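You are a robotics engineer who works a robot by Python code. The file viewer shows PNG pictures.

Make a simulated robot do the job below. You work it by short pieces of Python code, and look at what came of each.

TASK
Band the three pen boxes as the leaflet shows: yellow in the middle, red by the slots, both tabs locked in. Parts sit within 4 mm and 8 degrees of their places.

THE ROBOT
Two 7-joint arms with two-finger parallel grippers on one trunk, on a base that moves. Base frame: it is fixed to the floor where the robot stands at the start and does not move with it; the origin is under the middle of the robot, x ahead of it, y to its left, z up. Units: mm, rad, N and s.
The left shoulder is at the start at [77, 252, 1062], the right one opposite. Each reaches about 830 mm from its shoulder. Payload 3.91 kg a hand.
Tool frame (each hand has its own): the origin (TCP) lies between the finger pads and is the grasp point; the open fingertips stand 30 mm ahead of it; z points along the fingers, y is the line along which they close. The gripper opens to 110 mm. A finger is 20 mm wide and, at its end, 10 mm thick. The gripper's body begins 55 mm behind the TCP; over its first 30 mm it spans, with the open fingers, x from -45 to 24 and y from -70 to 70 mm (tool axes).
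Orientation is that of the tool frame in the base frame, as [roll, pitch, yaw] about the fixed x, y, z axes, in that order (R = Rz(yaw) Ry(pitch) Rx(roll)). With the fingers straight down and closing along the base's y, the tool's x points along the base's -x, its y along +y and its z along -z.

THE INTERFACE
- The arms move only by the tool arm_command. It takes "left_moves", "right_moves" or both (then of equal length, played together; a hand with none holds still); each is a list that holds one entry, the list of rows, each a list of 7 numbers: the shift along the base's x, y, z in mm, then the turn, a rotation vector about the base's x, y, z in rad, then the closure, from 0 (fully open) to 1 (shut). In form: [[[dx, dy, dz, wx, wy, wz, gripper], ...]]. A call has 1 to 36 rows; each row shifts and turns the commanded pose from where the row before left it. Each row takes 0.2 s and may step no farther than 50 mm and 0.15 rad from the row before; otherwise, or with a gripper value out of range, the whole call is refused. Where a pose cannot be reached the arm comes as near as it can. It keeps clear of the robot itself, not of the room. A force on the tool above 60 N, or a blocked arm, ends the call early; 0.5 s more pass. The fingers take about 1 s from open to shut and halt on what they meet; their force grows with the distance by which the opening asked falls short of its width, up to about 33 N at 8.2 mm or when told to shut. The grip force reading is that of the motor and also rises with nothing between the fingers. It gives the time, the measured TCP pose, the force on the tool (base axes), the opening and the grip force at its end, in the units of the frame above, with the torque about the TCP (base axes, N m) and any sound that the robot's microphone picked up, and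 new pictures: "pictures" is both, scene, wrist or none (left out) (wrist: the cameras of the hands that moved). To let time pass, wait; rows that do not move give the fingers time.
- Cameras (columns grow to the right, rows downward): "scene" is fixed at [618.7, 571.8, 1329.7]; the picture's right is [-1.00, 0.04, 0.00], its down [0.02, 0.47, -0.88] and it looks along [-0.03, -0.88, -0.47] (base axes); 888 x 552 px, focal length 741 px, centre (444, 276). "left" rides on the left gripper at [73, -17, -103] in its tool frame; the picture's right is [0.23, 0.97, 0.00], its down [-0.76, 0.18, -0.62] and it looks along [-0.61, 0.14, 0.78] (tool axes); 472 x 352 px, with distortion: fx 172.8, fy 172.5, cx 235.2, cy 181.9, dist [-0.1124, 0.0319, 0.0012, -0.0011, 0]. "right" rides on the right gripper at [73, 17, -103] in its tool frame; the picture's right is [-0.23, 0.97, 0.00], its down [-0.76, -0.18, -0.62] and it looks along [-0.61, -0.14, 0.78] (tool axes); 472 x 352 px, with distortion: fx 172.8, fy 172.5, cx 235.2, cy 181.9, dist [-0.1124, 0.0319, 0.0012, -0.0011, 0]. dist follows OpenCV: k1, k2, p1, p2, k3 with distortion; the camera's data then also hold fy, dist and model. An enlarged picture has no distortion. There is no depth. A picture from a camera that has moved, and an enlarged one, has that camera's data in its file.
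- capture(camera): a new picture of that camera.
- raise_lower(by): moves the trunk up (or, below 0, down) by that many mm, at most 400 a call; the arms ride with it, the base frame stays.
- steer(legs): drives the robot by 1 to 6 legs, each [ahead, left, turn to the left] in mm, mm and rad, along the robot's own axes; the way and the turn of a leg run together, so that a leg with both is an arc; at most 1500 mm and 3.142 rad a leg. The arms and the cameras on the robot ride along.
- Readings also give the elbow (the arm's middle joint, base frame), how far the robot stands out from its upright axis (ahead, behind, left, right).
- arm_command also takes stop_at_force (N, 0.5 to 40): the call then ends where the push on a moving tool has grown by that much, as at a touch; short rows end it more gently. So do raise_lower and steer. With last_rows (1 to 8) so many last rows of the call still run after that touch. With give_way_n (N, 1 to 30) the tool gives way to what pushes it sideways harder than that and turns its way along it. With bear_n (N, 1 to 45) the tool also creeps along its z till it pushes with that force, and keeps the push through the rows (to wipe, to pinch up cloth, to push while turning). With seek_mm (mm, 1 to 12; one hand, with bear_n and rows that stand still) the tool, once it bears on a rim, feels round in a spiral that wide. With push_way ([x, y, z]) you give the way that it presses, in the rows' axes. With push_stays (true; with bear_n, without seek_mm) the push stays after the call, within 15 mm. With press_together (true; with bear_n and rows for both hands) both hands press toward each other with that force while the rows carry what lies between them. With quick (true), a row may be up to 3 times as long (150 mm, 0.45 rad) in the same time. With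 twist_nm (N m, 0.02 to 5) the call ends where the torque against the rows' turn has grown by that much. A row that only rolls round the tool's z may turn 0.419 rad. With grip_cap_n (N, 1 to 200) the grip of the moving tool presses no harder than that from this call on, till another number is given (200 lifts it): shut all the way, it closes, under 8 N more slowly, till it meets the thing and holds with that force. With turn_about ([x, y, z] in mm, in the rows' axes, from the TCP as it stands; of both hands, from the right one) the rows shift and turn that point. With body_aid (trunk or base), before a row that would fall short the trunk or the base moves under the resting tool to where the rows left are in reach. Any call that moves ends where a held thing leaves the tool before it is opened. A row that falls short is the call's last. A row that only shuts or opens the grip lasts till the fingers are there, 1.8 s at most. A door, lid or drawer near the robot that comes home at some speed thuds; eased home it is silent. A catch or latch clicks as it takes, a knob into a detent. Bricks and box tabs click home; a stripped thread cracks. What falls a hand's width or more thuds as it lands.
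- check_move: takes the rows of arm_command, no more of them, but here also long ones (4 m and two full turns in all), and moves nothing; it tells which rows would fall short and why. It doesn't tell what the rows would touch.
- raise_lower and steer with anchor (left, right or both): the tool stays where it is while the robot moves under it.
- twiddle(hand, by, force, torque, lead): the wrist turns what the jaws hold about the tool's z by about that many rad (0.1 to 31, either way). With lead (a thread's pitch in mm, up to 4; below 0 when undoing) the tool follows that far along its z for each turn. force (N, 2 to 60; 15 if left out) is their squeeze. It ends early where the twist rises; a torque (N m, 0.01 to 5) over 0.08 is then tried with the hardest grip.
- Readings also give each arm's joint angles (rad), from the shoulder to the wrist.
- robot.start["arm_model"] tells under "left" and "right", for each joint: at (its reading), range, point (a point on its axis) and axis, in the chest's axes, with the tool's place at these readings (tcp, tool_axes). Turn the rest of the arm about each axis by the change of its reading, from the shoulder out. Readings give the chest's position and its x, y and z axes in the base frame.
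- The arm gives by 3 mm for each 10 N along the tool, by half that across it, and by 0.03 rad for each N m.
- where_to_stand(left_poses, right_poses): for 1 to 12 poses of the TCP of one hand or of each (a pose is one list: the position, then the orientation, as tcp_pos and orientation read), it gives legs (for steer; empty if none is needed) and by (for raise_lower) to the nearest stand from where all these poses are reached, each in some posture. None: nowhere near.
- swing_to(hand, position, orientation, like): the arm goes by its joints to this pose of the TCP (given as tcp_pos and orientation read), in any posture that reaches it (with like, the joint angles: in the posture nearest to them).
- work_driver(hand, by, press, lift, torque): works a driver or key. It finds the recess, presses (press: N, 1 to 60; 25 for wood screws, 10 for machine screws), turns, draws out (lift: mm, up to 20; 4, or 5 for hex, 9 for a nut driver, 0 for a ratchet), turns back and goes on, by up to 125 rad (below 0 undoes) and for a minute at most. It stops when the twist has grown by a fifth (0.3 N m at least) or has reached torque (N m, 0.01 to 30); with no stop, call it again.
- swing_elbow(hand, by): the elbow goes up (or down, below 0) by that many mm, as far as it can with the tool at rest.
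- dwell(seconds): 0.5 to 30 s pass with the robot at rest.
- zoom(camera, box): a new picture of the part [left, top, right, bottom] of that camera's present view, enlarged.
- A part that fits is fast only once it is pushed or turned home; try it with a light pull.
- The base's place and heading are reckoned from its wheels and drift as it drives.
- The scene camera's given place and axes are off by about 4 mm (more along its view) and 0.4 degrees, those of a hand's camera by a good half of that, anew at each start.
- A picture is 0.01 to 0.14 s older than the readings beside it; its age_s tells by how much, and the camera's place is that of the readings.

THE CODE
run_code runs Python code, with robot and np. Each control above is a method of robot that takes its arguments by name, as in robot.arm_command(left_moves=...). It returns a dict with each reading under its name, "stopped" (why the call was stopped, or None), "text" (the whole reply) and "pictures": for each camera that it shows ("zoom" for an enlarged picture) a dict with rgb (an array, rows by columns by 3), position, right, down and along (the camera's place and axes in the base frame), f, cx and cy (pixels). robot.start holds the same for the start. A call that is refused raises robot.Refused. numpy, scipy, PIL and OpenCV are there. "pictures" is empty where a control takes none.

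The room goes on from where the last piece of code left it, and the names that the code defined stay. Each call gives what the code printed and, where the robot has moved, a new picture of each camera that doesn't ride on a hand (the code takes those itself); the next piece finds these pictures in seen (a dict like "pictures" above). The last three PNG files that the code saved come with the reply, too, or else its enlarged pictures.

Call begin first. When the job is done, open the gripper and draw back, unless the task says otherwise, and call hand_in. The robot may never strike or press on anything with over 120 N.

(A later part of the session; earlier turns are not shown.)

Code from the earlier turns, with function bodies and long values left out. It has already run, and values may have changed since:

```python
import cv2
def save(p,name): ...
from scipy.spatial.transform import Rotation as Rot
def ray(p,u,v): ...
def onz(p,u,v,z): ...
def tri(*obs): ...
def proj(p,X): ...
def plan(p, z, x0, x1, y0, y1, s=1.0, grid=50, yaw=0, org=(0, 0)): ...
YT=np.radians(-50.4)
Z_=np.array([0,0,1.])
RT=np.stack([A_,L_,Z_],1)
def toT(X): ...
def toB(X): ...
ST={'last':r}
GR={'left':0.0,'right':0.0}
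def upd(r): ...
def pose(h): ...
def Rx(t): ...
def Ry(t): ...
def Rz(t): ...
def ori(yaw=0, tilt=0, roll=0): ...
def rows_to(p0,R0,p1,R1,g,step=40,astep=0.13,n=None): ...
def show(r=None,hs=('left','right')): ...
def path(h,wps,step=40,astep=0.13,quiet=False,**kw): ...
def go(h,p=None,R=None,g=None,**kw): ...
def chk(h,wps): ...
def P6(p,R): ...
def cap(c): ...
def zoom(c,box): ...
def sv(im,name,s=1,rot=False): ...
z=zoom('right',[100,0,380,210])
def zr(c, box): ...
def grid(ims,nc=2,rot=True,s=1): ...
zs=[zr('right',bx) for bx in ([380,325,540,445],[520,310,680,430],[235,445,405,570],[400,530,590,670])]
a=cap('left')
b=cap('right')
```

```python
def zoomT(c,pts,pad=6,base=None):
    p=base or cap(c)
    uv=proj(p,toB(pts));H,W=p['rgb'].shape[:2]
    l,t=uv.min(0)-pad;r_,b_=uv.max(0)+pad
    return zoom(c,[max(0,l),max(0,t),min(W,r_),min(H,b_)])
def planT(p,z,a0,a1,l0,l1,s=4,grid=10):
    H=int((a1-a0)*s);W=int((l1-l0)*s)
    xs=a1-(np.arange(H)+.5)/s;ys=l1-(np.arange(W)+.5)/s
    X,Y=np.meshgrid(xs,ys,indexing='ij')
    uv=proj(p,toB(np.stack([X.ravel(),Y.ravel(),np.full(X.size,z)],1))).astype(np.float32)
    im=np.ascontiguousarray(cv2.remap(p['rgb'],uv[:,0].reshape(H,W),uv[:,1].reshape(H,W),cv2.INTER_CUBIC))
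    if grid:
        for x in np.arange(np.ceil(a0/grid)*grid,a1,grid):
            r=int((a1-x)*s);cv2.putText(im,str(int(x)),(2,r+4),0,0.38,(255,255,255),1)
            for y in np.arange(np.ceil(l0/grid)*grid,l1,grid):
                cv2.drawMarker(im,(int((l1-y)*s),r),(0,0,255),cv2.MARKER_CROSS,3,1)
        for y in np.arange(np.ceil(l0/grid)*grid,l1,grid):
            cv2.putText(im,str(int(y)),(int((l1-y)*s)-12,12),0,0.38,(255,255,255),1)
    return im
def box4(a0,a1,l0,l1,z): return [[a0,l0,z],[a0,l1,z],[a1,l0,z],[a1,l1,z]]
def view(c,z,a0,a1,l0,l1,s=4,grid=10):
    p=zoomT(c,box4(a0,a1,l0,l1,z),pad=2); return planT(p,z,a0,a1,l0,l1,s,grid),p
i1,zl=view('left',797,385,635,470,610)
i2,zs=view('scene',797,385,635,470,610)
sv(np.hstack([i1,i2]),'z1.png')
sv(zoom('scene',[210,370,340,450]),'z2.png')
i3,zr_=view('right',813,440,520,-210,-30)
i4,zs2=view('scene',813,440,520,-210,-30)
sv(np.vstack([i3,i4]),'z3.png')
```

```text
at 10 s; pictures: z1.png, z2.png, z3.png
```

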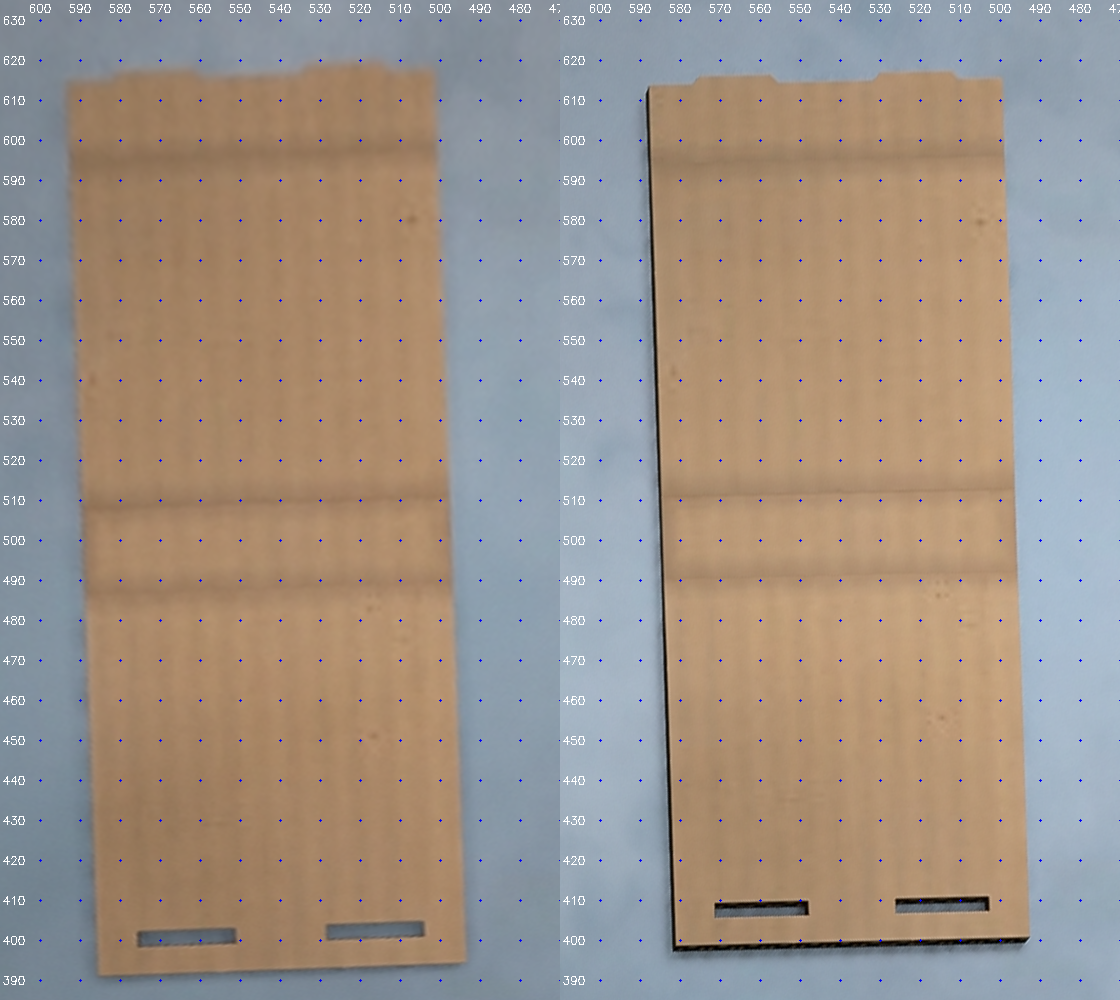

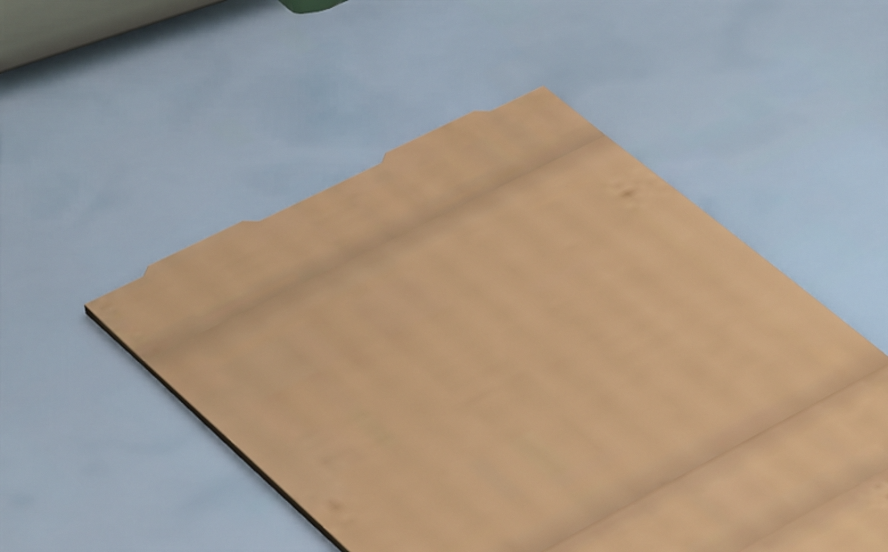

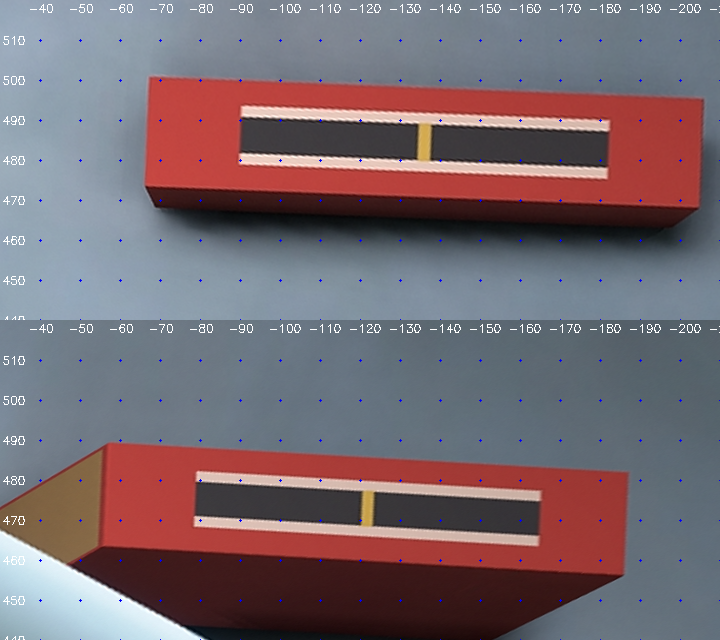

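```python
go('right',[425,-130,880],ori(0,0),1.0)
r=go('right',[425,-130,820],step=3,stop_at_force=2)
r=upd(robot.dwell(seconds=0.5));show(r,('right',))
go('right',pose('right')[0]+[0,0,60])
```

```text
right p [ 426.84 -132.74  879.6 ] z [ 0.  0. -1.] y [-0.  1.  0.] F [-0.32 -0.39  0.6 ] gap 0.0 gf 25.8
t 11.8 stopped: None ["right joints allow a turn about the tool's z of: [4.712, -1.222]"]
right p [ 422.08 -130.49  830.8 ] z [ 0.  0. -1.] y [-0.01  1.    0.  ] F [ 0.96 -1.19  1.1 ] gap 0.0 gf 25.3
t 16.0 stopped: stopped in row 18 (right hand): the force on the tool changed by as much as was asked; the commanded pose now lies on the row's line, as far along as the tool got ["right joints allow a turn about the tool's z of: [4.712, -1.222]", "stopped in row 18 (right hand): the force on the tool changed by as much as was asked; the commanded pose now lies on the row's line, as far along as the tool got"]
right p [ 422.08 -130.49  830.8 ] z [ 0.  0. -1.] y [-0.  1.  0.] F [-0.23  0.19  0.4 ] gap 0.0 gf 25.3
t 16.5 stopped: None []
right p [ 421.57 -129.55  890.4 ] z [ 0.  0. -1.] y [-0.  1.  0.] F [-0.28 -0.03 -1.3 ] gap 0.0 gf 25.6
t 17.8 stopped: None ["right joints allow a turn about the tool's z of: [4.712, -1.222]"]
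at 18 s; pictures: scene
```

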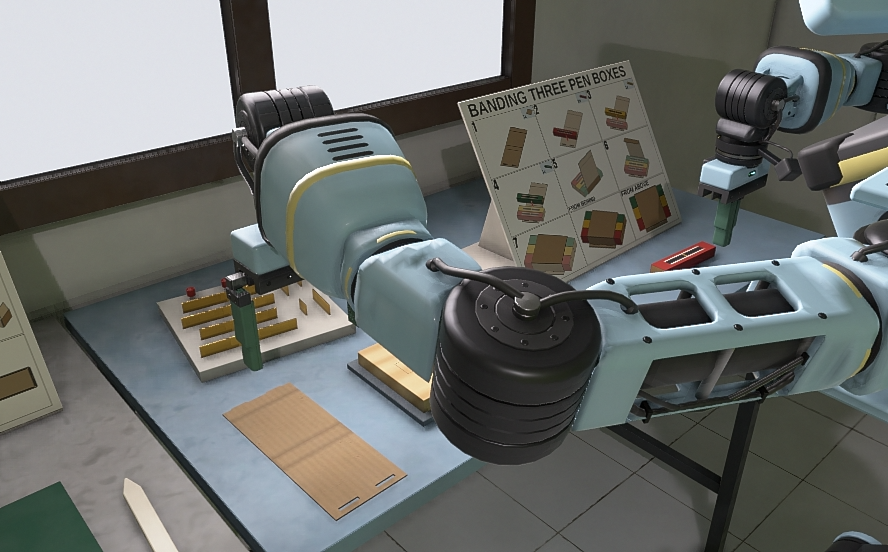

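```python
ZT=800.5
OBS=[]  # calibration views
def settle(h,p,R=None,tol=0.6,n=3,**kw):
    for i in range(n):
        p0,R0=pose(h)
        e=np.linalg.norm(np.array(p)-p0); ea=0 if R is None else Rot.from_matrix(R@R0.T).magnitude()
        if e<tol and ea<0.006: break
        go(h,p,R,quiet=True,**kw)
    show(None,(h,))
go('right',[470,-135,920],ori(-45),0.4)
go('right',[483,-135,900],ori(-92),0.4)
settle('right',[483,-135,900],ori(-92))
b=cap('right');sv(b,'z1.png',2,True)
i3,zr2=view('right',819,440,520,-220,-40)
i4=planT(zr_,819,440,520,-220,-40)
sv(np.vstack([i3,i4]),'z3.png',1.5)
```

```text
right p [ 469.51 -133.25  919.9 ] z [-0.  0. -1.] y [0.71 0.71 0.  ] F [-0.28 -0.81  0.2 ] gap 65.9 gf 0.0
t 19.6 stopped: None ["right joints allow a turn about the tool's z of: [4.014, -1.92]"]
right p [ 484.35 -135.54  898.3 ] z [-0. -0. -1.] y [ 1.   -0.03 -0.  ] F [-0.03  0.28 -0.2 ] gap 65.9 gf 0.0
t 21.6 stopped: None ["right joints allow a turn about the tool's z of: [3.316, -2.618]"]
right p [ 481.97 -134.35  901.3 ] z [-0.  0. -1.] y [ 1.   -0.03 -0.  ] F [ 0.45 -0.24  0.3 ] gap 65.9 gf 0.0
t 23.0 stopped: None ["right joints allow a turn about the tool's z of: [3.316, -2.618]"]
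at 23 s; pictures: scene, z1.png, z3.png
```

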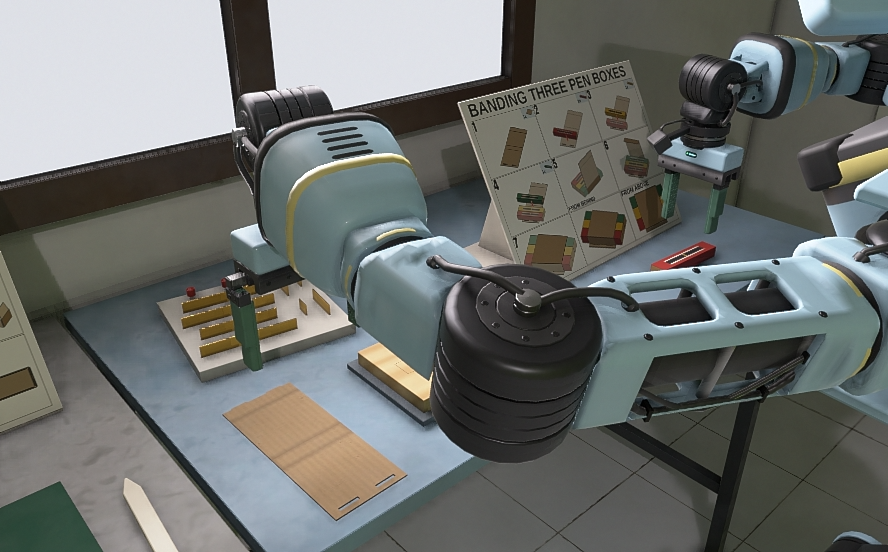

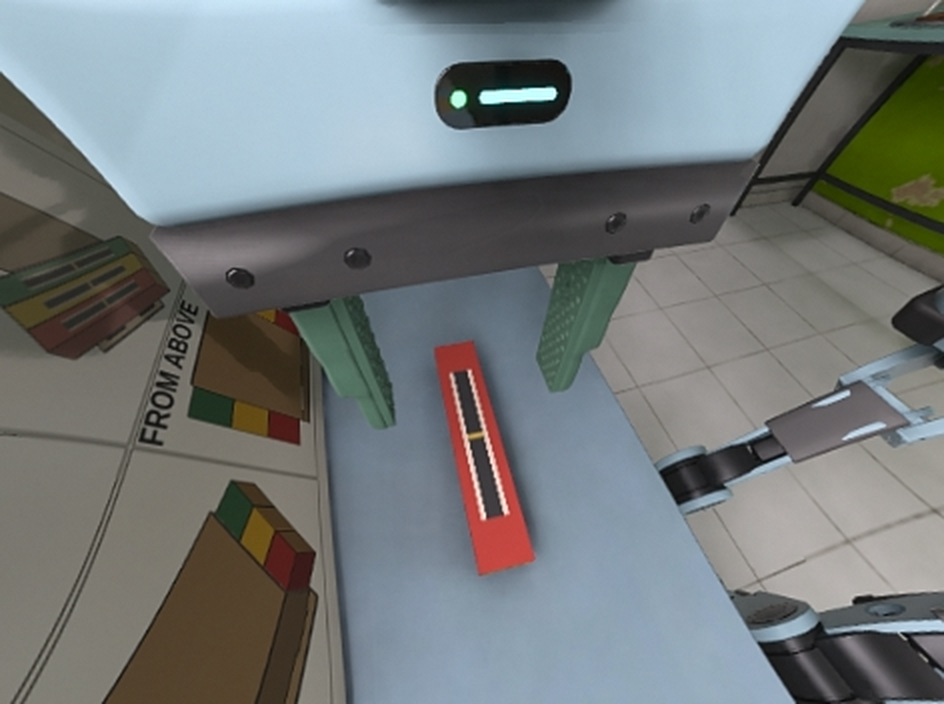

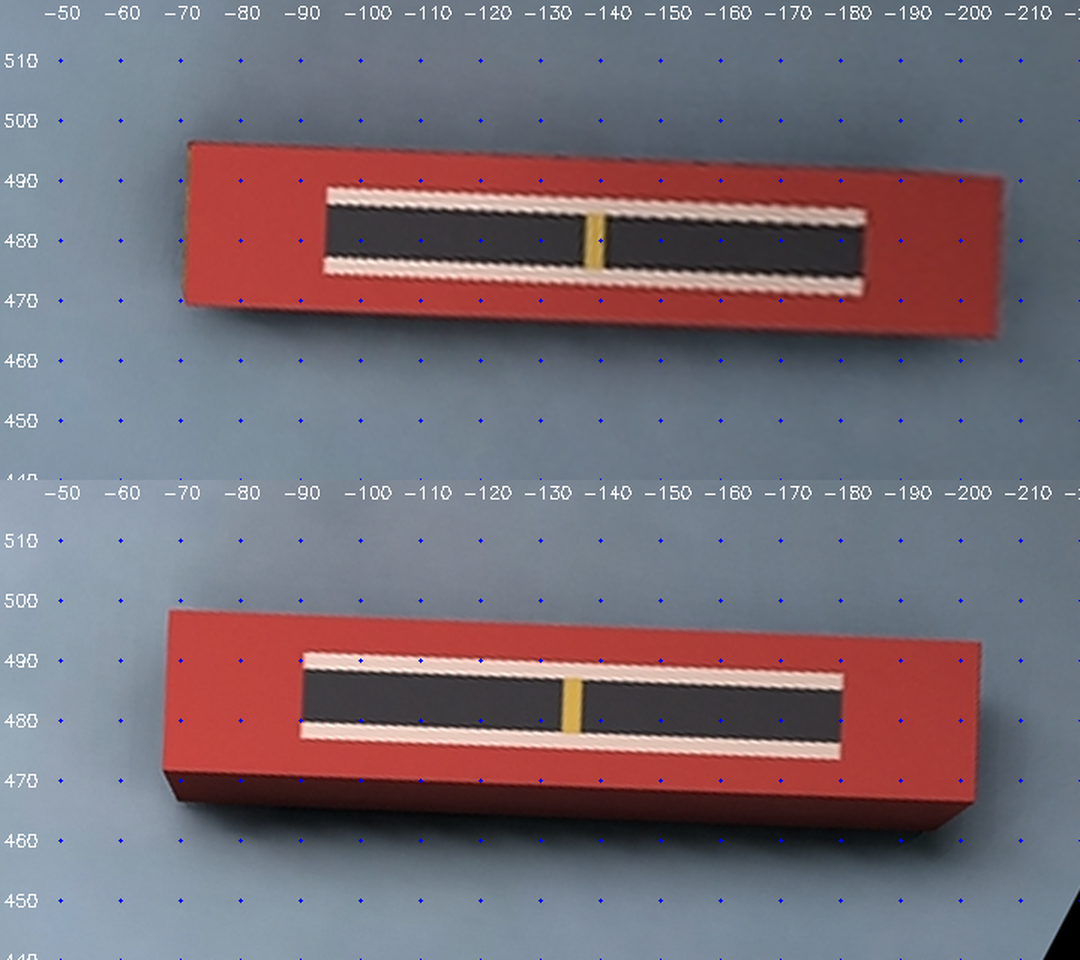

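```python
from scipy import ndimage as ndi
from scipy.optimize import least_squares
def label_feats(p,z,c,ang,dbg=None):
    # rectified patch round centre c, long axis at ang (deg, in T); returns 3 T-points on plane z
    s=6;u=np.array([np.cos(np.radians(ang)),np.sin(np.radians(ang)),0]);v=np.cross(Z_,u)
    U,V=np.meshgrid((np.arange(120*s)+.5)/s-60,(np.arange(40*s)+.5)/s-20)
    P=np.array([c[0],c[1],z])+U[...,None]*u+V[...,None]*v
    uv=proj(p,toB(P.reshape(-1,3))).astype(np.float32)
    im=cv2.remap(p['rgb'],uv[:,0].reshape(U.shape),uv[:,1].reshape(U.shape),cv2.INTER_CUBIC)
    hsv=cv2.cvtColor(cv2.GaussianBlur(im,(0,0),1.5),cv2.COLOR_RGB2HSV).astype(float)
    f=cv2.GaussianBlur(im,(0,0),1.5).astype(float)
    dark=(f.max(2)<100)&(f.max(2)-f.min(2)<28)
    dark=ndi.binary_opening(dark,iterations=6)
    lab,n=ndi.label(dark);out=[]
    for k in range(1,n+1):
        m=lab==k;A=m.sum()/s/s
        if 230<A<480 and not(m[0].any() or m[-1].any() or m[:,0].any() or m[:,-1].any()): out.append((U[m].mean(),P[m].mean(0),A))
    out.sort(key=lambda t:t[0])
    if dbg is not None: dbg.append(im)
    return [o[1] for o in out],[round(o[2]) for o in out]
views=[]
def addview(h,pts):
    r=upd(robot.dwell(seconds=0.5))
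    z=zoomT(h,pts,pad=4);views.append((h,pose(h),z));return z
pts=box4(465,495,-195,-80,819)
dbg=[]
for p_,R_ in [([480,-135,870],ori(-92)),([470,-180,900],ori(-110,-10)),([470,-100,930],ori(-70,15)),([480,-135,880],ori(-30)),([490,-135,880],ori(20)),([470,-150,930],ori(45,10)),([450,-135,900],ori(0,20)),([480,-135,950],ori(-60,0))]:
    go('right',p_,R_,0.0,quiet=True)
    z=addview('right',pts)
    print(np.array(p_),pose('right')[0],label_feats(z,819,(480,-136),88,dbg))
sv(grid(dbg,2,False),'z1.png')
```

```text
[ 480 -135  870] [ 482.74 -135.77  872.3 ] ([array([ 479.24, -162.  ,  819.  ]), array([ 481.13, -115.25,  819.  ])], [376, 368])
[ 470 -180  900] [ 469.99 -182.71  897.6 ] ([array([ 477.58, -161.51,  819.  ]), array([ 479.41, -115.31,  819.  ])], [361, 358])
[ 470 -100  930] [470.3  -98.09 930.4 ] ([array([ 480.43, -162.35,  819.  ]), array([ 482.25, -115.46,  819.  ])], [374, 372])
[ 480 -135  880] [ 480.19 -135.09  881.2 ] ([array([ 481.83, -158.82,  819.  ]), array([ 483.75, -112.55,  819.  ])], [369, 368])
[ 490 -135  880] [ 489.8 -134.6  877.8] ([array([ 481.14, -157.25,  819.  ]), array([ 482.92, -111.04,  819.  ])], [366, 363])
[ 470 -150  930] [ 469.03 -149.99  931.4 ] ([array([ 480.55, -158.66,  819.  ]), array([ 482.46, -111.77,  819.  ])], [370, 367])
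[ 450 -135  900] [ 449.28 -134.17  900.  ] ([array([ 485.39, -158.28,  819.  ]), array([ 487.3 , -110.82,  819.  ])], [382, 379])
[ 480 -135  950] [ 479.78 -137.47  950.  ] ([array([ 480.66, -160.93,  819.  ]), array([ 482.47, -114.32,  819.  ])], [363, 362])
at 39 s; pictures: scene, z1.png
```

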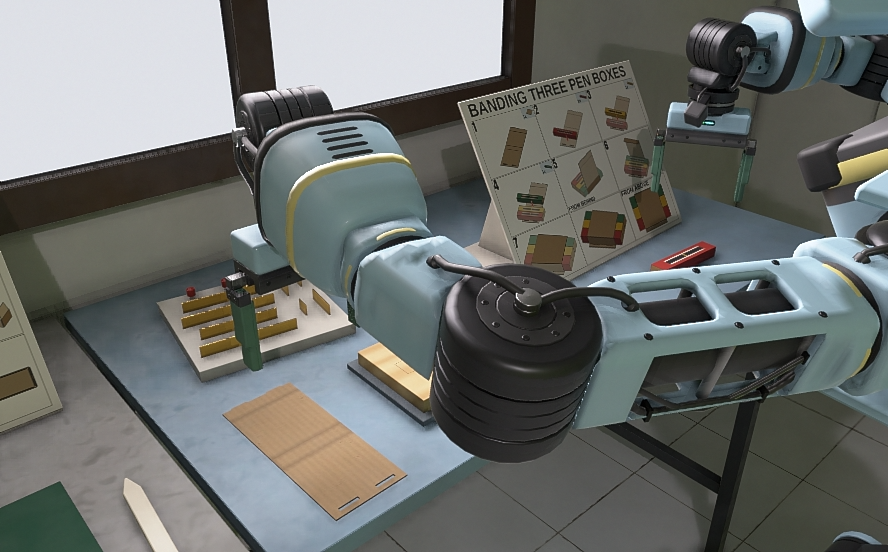

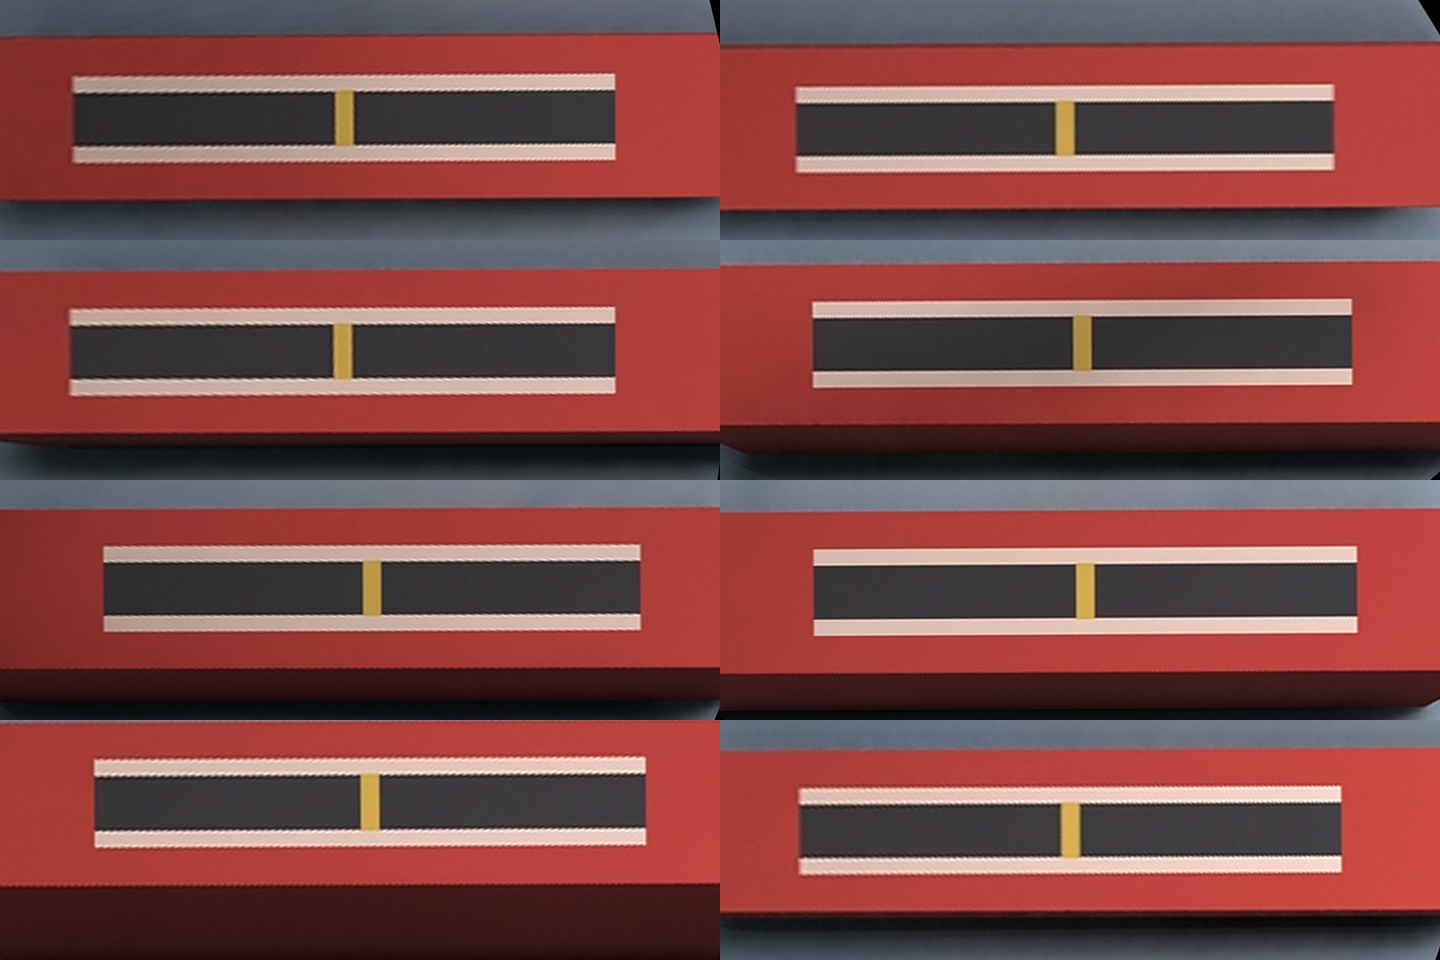

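```python
def calib(obs,X0,prior=(2.5,0.005),sig=0.3):
    # obs: (tcp p, R, origin_T, dir_T, idx); correction in tool frame: dt, dw
    def res(x):
        dt=x[:3];Rw=Rot.from_rotvec(x[3:6]).as_matrix();X=x[6:].reshape(-1,3);o_=[]
        for p,R,o,d,i in obs:
            oo=o+R@dt;dd=R@Rw@R.T@d;e=X[i]-oo;o_+=list((e-dd*(e@dd))/sig)
        return np.array(o_+list(dt/prior[0])+list(x[3:6]/prior[1]))
    s=least_squares(res,np.r_[np.zeros(6),np.ravel(X0)])
    cov=np.linalg.inv(s.jac.T@s.jac)
    print('rms',np.sqrt(np.mean(s.fun[:-6]**2))*sig,'dt',s.x[:3],'dw deg',np.degrees(s.x[3:6]),'sd',np.sqrt(np.diag(cov))[:9]);print(s.x[6:].reshape(-1,3))
    return s.x
obsR=[]
for h,(p,R),z in views:
    f,_=label_feats(z,819,(480,-136),88)
    o=toT(z['position'])
    for i,X in enumerate(f): obsR.append((p,R,o,(X-o)/np.linalg.norm(X-o),i))
xr=calib(obsR,[[479,-159,819],[481,-112,819]])
```

```text
rms 0.5495920616413256 dt [ 5.16 -0.86 -4.87] dw deg [-0.47 -0.63  0.88] sd [0.81 0.54 1.32 0.   0.   0.   0.16 0.2  0.7 ]
[[ 478.54 -159.4   822.69]
 [ 481.16 -112.3   822.86]]
at 39 s; pictures: none, as the robot has not moved
```

```python
def fingerpic(h,x=None):
    p,R=pose(h);g=ST['last'][h+'_finger_gap'];ims=[]
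    for s in (1,-1):
        P=np.array([[10,s*g/2,30],[-10,s*g/2,30],[10,s*g/2,0],[-10,s*g/2,0],[10,s*(g/2+10),30]])@R.T+p
        z=zoomT(h,P,pad=10);im=z['rgb'].copy()
        for uv in proj(z,toB(P)): cv2.drawMarker(im,tuple(int(round(k)) for k in uv),(255,0,0),cv2.MARKER_CROSS,9,1)
        if x is not None:
            for uv in proj(corr(z,(p,R),x),toB(P)): cv2.drawMarker(im,tuple(int(round(k)) for k in uv),(255,255,0),cv2.MARKER_CROSS,9,1)
        ims.append(im)
    return ims
def corr(z,pr,x):
    p,R=pr;RB=RT@R;Rw=RB@Rot.from_rotvec(x[3:6]).as_matrix()@RB.T
    q=dict(z);q['position']=np.array(z['position'])+RB@x[:3]
    for k in ('right','down','along'): q[k]=Rw@np.array(z[k])
    return q
ims=fingerpic('right',xr)
upd(robot.dwell(seconds=0.5))
ims+=fingerpic('left')
sv(grid(ims),'z1.png',1.7)
```

```text
at 40 s; pictures: scene, z1.png
```

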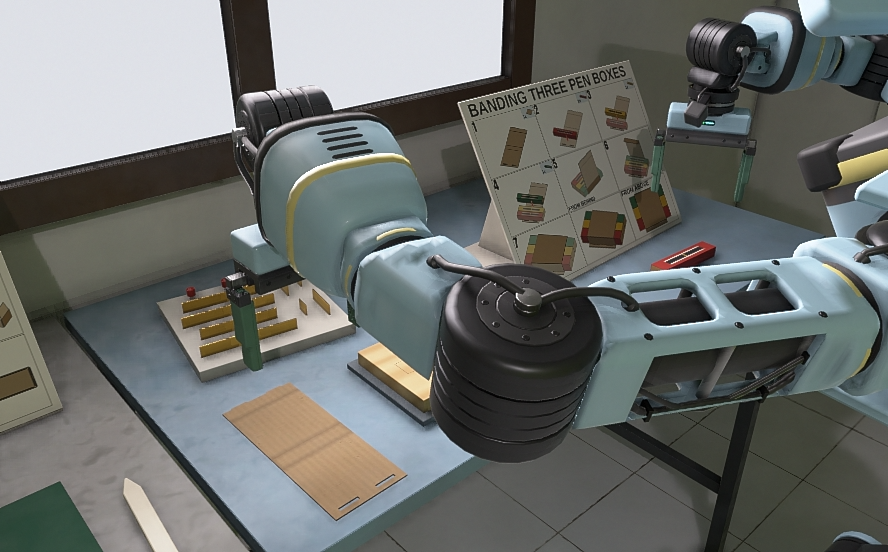

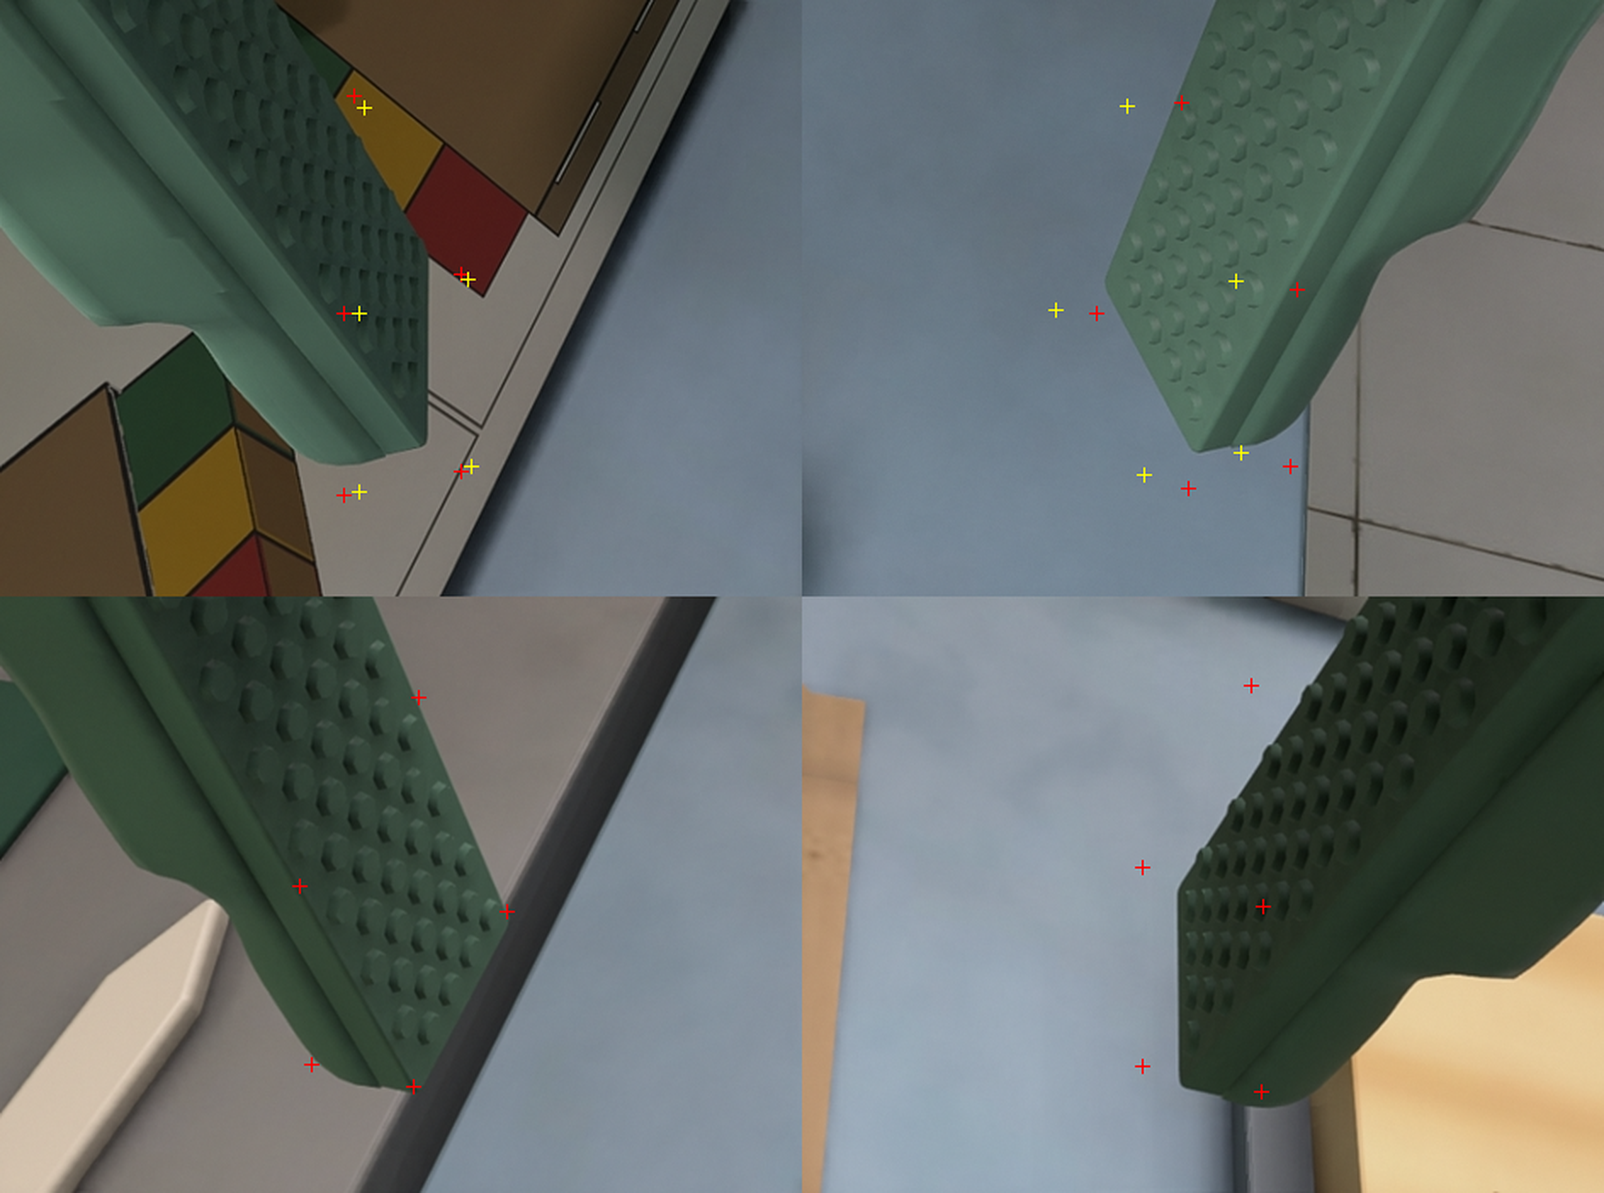

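```python
def fingerzooms(h):
    p,R=pose(h);g=ST['last'][h+'_finger_gap'];zs=[]
    for s in (1,-1):
        P=np.array([[10,s*g/2,30],[-10,s*g/2,30],[10,s*g/2,0],[-10,s*g/2,0],[10,s*(g/2+10),30]])@R.T+p
        zs.append(zoomT(h,P,pad=10))
    return zs
FO={}
pix={'right':[[(427,444),(429,252)],[(1199,452),(1104,283)]],'left':[[(415,1092),(508,912)],[(1181,1085),(1177,888)]]}
for h in ('right','left'):
    zs=fingerzooms(h);p,R=pose(h);g=ST['last'][h+'_finger_gap'];FO[h]=[]
    for k,s in enumerate((1,-1)):
        H,W=zs[k]['rgb'].shape[:2]
        for (u,v),xx in zip(pix[h][k],(10,-10)):
            u=(u+.5)/1.7-.5-472*k;v=(v+.5)/1.7-.5-(351 if h=='left' else 0)
            o,d=ray(zs[k],W-1-u,H-1-v)
            o=R.T@(toT(o)-p);d=R.T@toT(d);FO[h].append((o,d,xx,s,g))
            print(h,H,W,o+d*(30-o[2])/d[2])
def calib2(h,obs,X0,zprior=None,sig=0.6):
    def res(x):
        dt=x[:3];Rw=Rot.from_rotvec(x[3:6]).as_matrix();X=x[8:].reshape(-1,3);o_=[]
        for p,R,o,d,i in obs:
            oo=o+R@dt;dd=R@Rw@R.T@d;e=X[i]-oo;o_+=list((e-dd*(e@dd))/sig)
        n=len(o_)
        for o,d,xx,s,g in FO[h]:
            e=np.array([xx*x[7],s*(g/2+x[6]),30])-(o+dt);dd=Rw@d;o_+=list((e-dd*(e@dd))/0.3)
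        if zprior is not None: o_+=list((X[:,2]-zprior[0])/zprior[1])
        res.n=n
        return np.array(o_+list(dt/1.5)+list(x[3:6]/0.004)+[(x[6]-1.2)/0.6,(x[7]-1)/0.05])
    s=least_squares(res,np.r_[np.zeros(6),1,1,np.ravel(X0)])
    print('rms',np.sqrt(np.mean(s.fun[:res.n]**2))*sig,'fing',s.fun[res.n:res.n+12]*0.3,'\ndt',s.x[:3],'dw deg',np.degrees(s.x[3:6]),s.x[6:8]);print(s.x[8:].reshape(-1,3))
    return s.x
xr=calib2('right',obsR,[[479,-159,819],[481,-112,819]])
```

```text
right 351 472 [ 6.76 57.89 30.  ]
right 351 472 [-13.13  57.86  30.  ]
right 351 472 [  6.6  -57.64  30.  ]
right 351 472 [-13.4  -57.15  30.  ]
left 351 472 [10.51 54.57 30.  ]
left 351 472 [-9.89 54.77 30.  ]
left 351 472 [ 10.94 -58.16  30.  ]
left 351 472 [ -8.42 -58.07  30.  ]
rms 0.669100366671293 fing [ 0.15  0.    0.07  0.06  0.04  0.02 -0.04  0.27  0.13  0.01 -0.08 -0.04] 
dt [ 2.06 -0.77  2.04] dw deg [-0.12 -0.01  0.1 ] [1.79 0.99]
[[ 479.02 -158.57  819.24]
 [ 480.89 -112.53  819.37]]
at 40 s; pictures: 107_zoom.png, 109_zoom.png, 111_zoom.png
```

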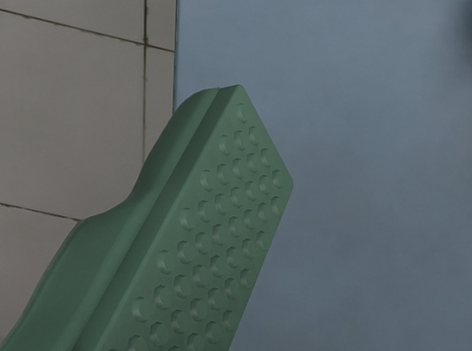

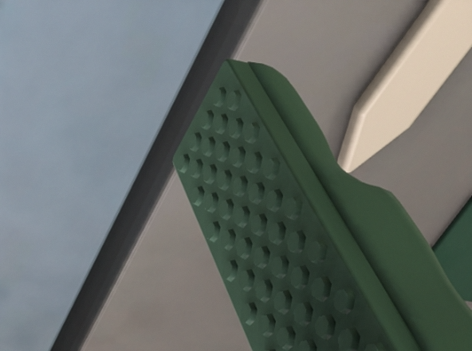

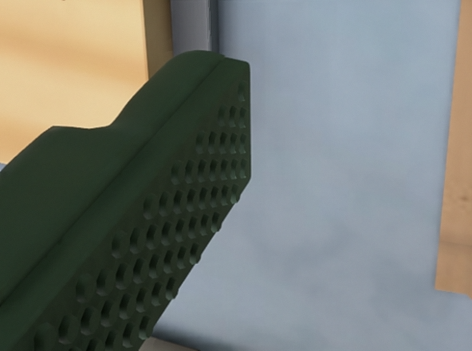

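```python
xl=calib2('left',[],np.zeros((0,3)))
CAL={'right':xr,'left':xl}
def fixcam(c,q):
    if c in CAL: return corr(q,pose(c),CAL[c])
    return q
def cap(c): return fixcam(c,robot.capture(camera=c)['pictures'][c])
def zoom(c,box): return fixcam(c,robot.zoom(camera=c,box=[int(round(x)) for x in box])['pictures']['zoom'])
CMD={}
def path(h,wps,step=40,astep=0.13,quiet=False,meas=False,hold=0,**kw):
    if meas or h not in CMD: CMD[h]=pose(h)
    p,R=CMD[h];rows=[]
    for w in wps:
        p1=p if w[0] is None else np.array(w[0],float);R1=R if len(w)<2 or w[1] is None else w[1]
        if len(w)>2 and w[2] is not None: GR[h]=w[2]
        rows+=rows_to(p,R,p1,R1,GR[h],step,astep);p,R=p1,R1
    rows+=[[0,0,0,0,0,0,GR[h]]]*hold
    CMD[h]=(p,R)
    while rows:
        r=upd(robot.arm_command(**{h+'_moves':[rows[:36]]},**kw));rows=rows[36:]
        if r['stopped']: CMD[h]=pose(h);break
    if np.linalg.norm(CMD[h][0]-pose(h)[0])>5: print('!! off by',pose(h)[0]-CMD[h][0])
    if not quiet: show(r,(h,))
    return r
def show(r=None,hs=('left','right')):
    r=r or ST['last']
    for h in hs:
        p=toT(r[h+'_tcp_pos']);R=RT.T@Rot.from_euler('xyz',r[h+'_orientation']).as_matrix()
        print(h,'p',p,'z',R[:,2],'y',R[:,1],'F',toT(r[h+'_force']),'gap',r[h+'_finger_gap'],'gf',r[h+'_grasp_force'],'t',r['time'])
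    ex=[l for l in r['text'].split('\n') if not any(l.startswith(k) for k in ('time','left_','right_','trunk travel','robot x','stands out','chest','left joints allow','right joints allow'))]
    if ex or r['stopped']: print('   ',ex or r['stopped'])
def gapc(w): return 1-w/110
RR=ori(-92.3)
go('right',[480,-135.6,880],RR,gapc(50))
go('right',[480,-135.6,850],step=15)
go('right',[480,-135.6,834.5],step=6,hold=1)
i3,_=view('right',819.3,440,520,-220,-40);sv(i3,'z1.png',1.5)
```

```text
numpy/_core/fromnumeric.py:3860: RuntimeWarning: Mean of empty slice.
  return _methods._mean(a, axis=axis, dtype=dtype,
numpy/_core/_methods.py:144: RuntimeWarning: invalid value encountered in scalar divide
  ret = ret.dtype.type(ret / rcount)
rms nan fing [-0.06  0.08 -0.07  0.28 -0.08  0.21  0.06  0.08  0.05 -0.3  -0.02 -0.19] 
dt [-0.79  1.6   0.06] dw deg [ 0.07 -0.04 -0.28] [1.45 0.99]
[]
right p [ 480.64 -134.55  879.5 ] z [ 0.  0. -1.] y [ 1.   -0.04  0.  ] F [-0.75 -0.28 -0.5 ] gap 50.1 gf 0.0 t 41.2
right p [ 479.98 -134.39  850.7 ] z [-0.  0. -1.] y [ 1.   -0.04 -0.  ] F [-0.14 -0.01 -0.2 ] gap 50.1 gf 0.1 t 42.0
right p [ 479.98 -133.61  834.4 ] z [-0.  0. -1.] y [ 1.   -0.04 -0.  ] F [-0.05 -0.22  0.3 ] gap 50.1 gf 0.1 t 43.0
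at 43 s; pictures: scene, z1.png
```

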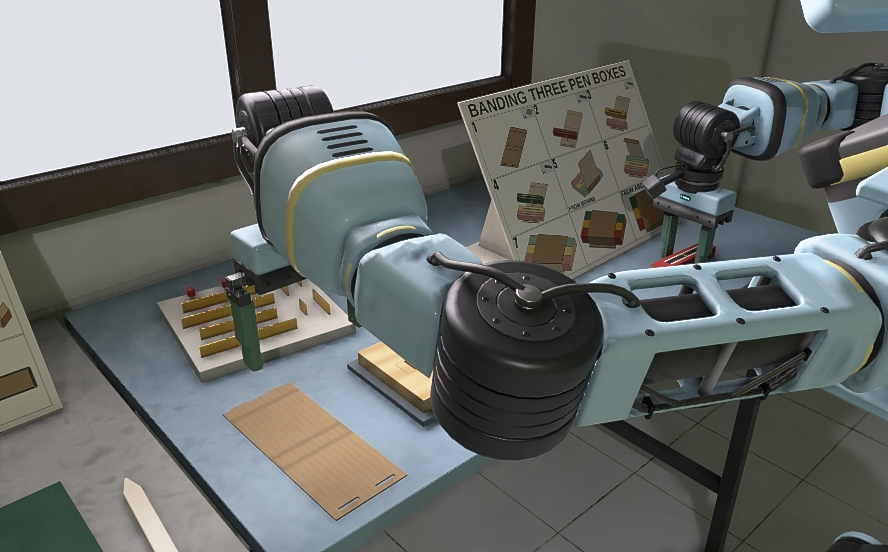

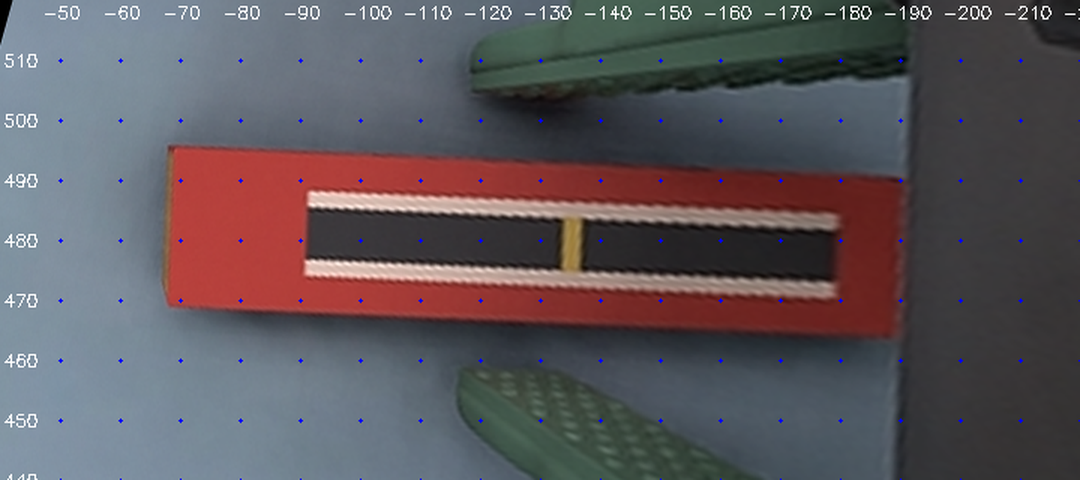

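```python
go('right',[480,-137,834.5])
go('right',None,None,1.0,grip_cap_n=7,hold=3)
def inhand(h,ztop):
    p,R=pose(h);ang=np.degrees(np.arctan2(R[1,0],R[0,0]))
    z=zoomT(h,np.array([[60,20,0],[60,-20,0],[-55,20,0],[-55,-20,0]])@R.T+[p[0],p[1],ztop],pad=3)
    f,A=label_feats(z,ztop,p[:2],ang);return [R.T@(x-p) for x in f],A
print(inhand('right',819.3))
go('right',[480,-137,850],step=8)
go('right',[470,-137,930])
print(robot.where_to_stand(right_poses=[P6([420,540,835],ori(-90)),P6([470,540,835],ori(-90)),P6([790,190,835],ori(0)),P6([850,275,835],ori(0))])['text'])
print(robot.where_to_stand(right_poses=[P6([420,540,835],ori(-90)),P6([470,540,835],ori(-90)),P6([790,190,835],ori(0,20)),P6([850,275,835],ori(0,20))])['text'])
sv(cap('right'),'z1.png',2,True)
```

```text
right p [ 480.41 -135.92  833.  ] z [ 0.  0. -1.] y [ 1.   -0.04  0.  ] F [ 0.29  0.67 -0.3 ] gap 50.1 gf 0.1 t 43.5
right p [ 480.33 -135.85  832.8 ] z [-0.  0. -1.] y [ 1.   -0.04 -0.  ] F [-0.32 -0.39 -0.6 ] gap 26.4 gf 6.7 t 46.3
([array([-23.08,   0.41,  13.43]), array([22.85,  0.06, 13.57])], [409, 358])
right p [ 480.53 -136.4   850.  ] z [ 0.  0. -1.] y [ 1.   -0.04  0.  ] F [ 0.08 -0.06 -0.5 ] gap 26.4 gf 7.1 t 47.1
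right p [ 472.06 -135.5   928.7 ] z [ 0.  0. -1.] y [ 1.   -0.04  0.  ] F [-0.07  0.7  -0.3 ] gap 26.4 gf 6.6 t 48.1
legs: [[225.0, 225.0, 0.0], [0.0, 0.0, 0.524]]
by: 0.0
legs: [[150.0, 225.0, 0.0], [0.0, 0.0, 0.524]]
by: 0.0
at 48 s; pictures: scene, z1.png
```

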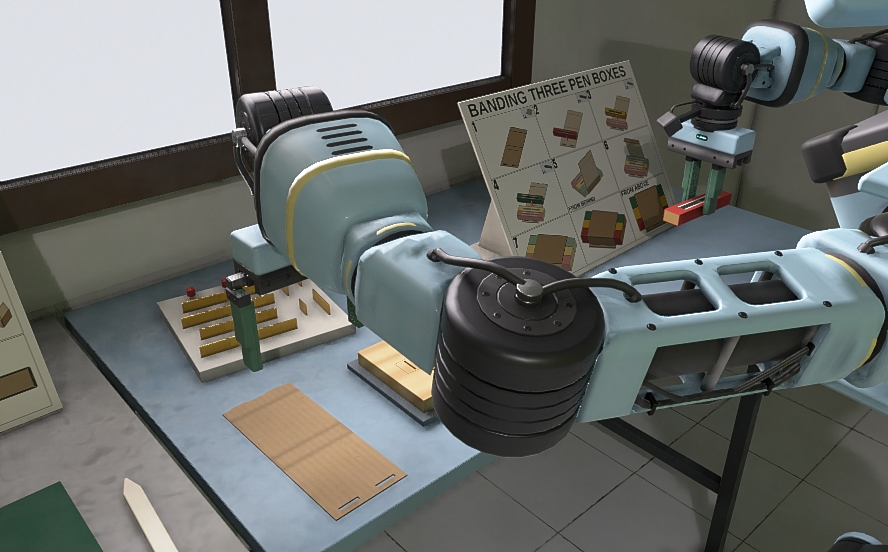

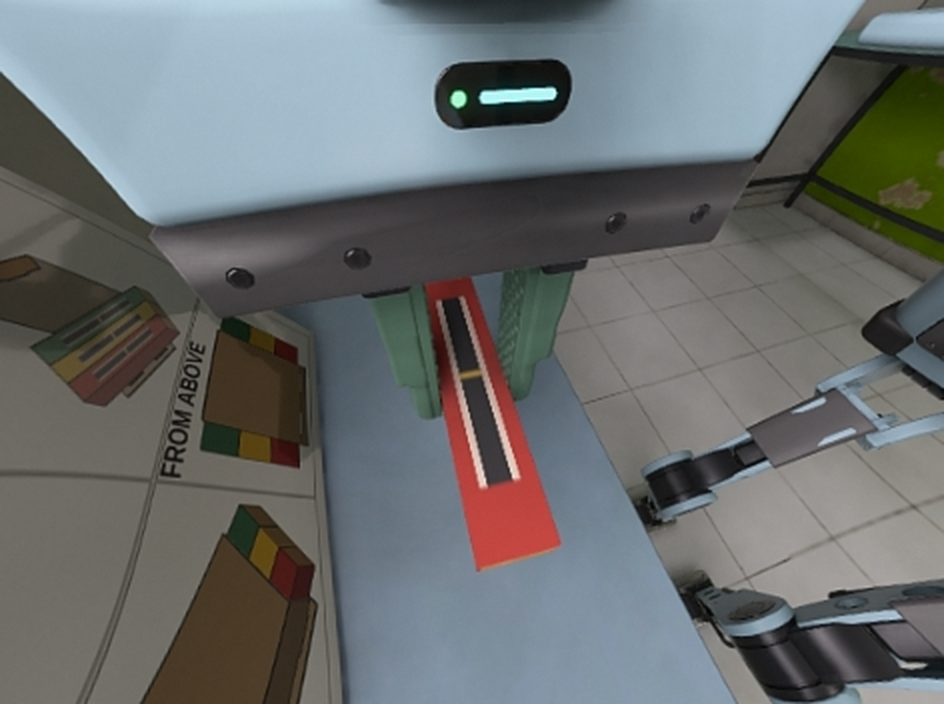

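```python
go('left',[420,330,1000],ori(0))
go('right',[440,-137,950])
def drive(legs,**kw):
    r=upd(robot.steer(legs=legs,**kw));CMD.clear();x,y,hd=r['robot x, y, heading']
    print('base',toT([x,y,0]),np.degrees(hd-YT),r['stands out']);show(r);return r
drive([[0,430,0]])
sv(grid([cap('left'),cap('right')]),'z1.png',2)
```

```text
left p [ 418.72  328.09 1000.9 ] z [ 0. -0. -1.] y [-0.  1. -0.] F [0.76 0.92 1.8 ] gap 109.8 gf 0.1 t 49.9
right p [ 438.12 -136.36  949.5 ] z [ 0.  0. -1.] y [ 1.   -0.04  0.  ] F [-0.4  -0.32  0.7 ] gap 15.2 gf 0.0 t 51.0
    ['heard: thud', 'stopped in row 1 (right hand): the held thing left the tool; the commanded pose is now the measured one']
base [0.44 1.32 0.  ] 0.5526718236183804 [495.0, 310.0, 619.0, 500.0]
left p [ 417.07  328.29 1000.  ] z [ 0. -0. -1.] y [-0.  1. -0.] F [-0.11 -0.29 -0.9 ] gap 109.8 gf 0.1 t 53.2
right p [ 438.2  -136.43  949.7 ] z [ 0.  0. -1.] y [ 1.   -0.04  0.  ] F [ 0.41 -0.6   0.4 ] gap 0.2 gf 25.6 t 53.2
    ['stopped in leg 1: the held thing left the tool; the commanded pose is now the measured one']
at 53 s; pictures: scene, z1.png
```

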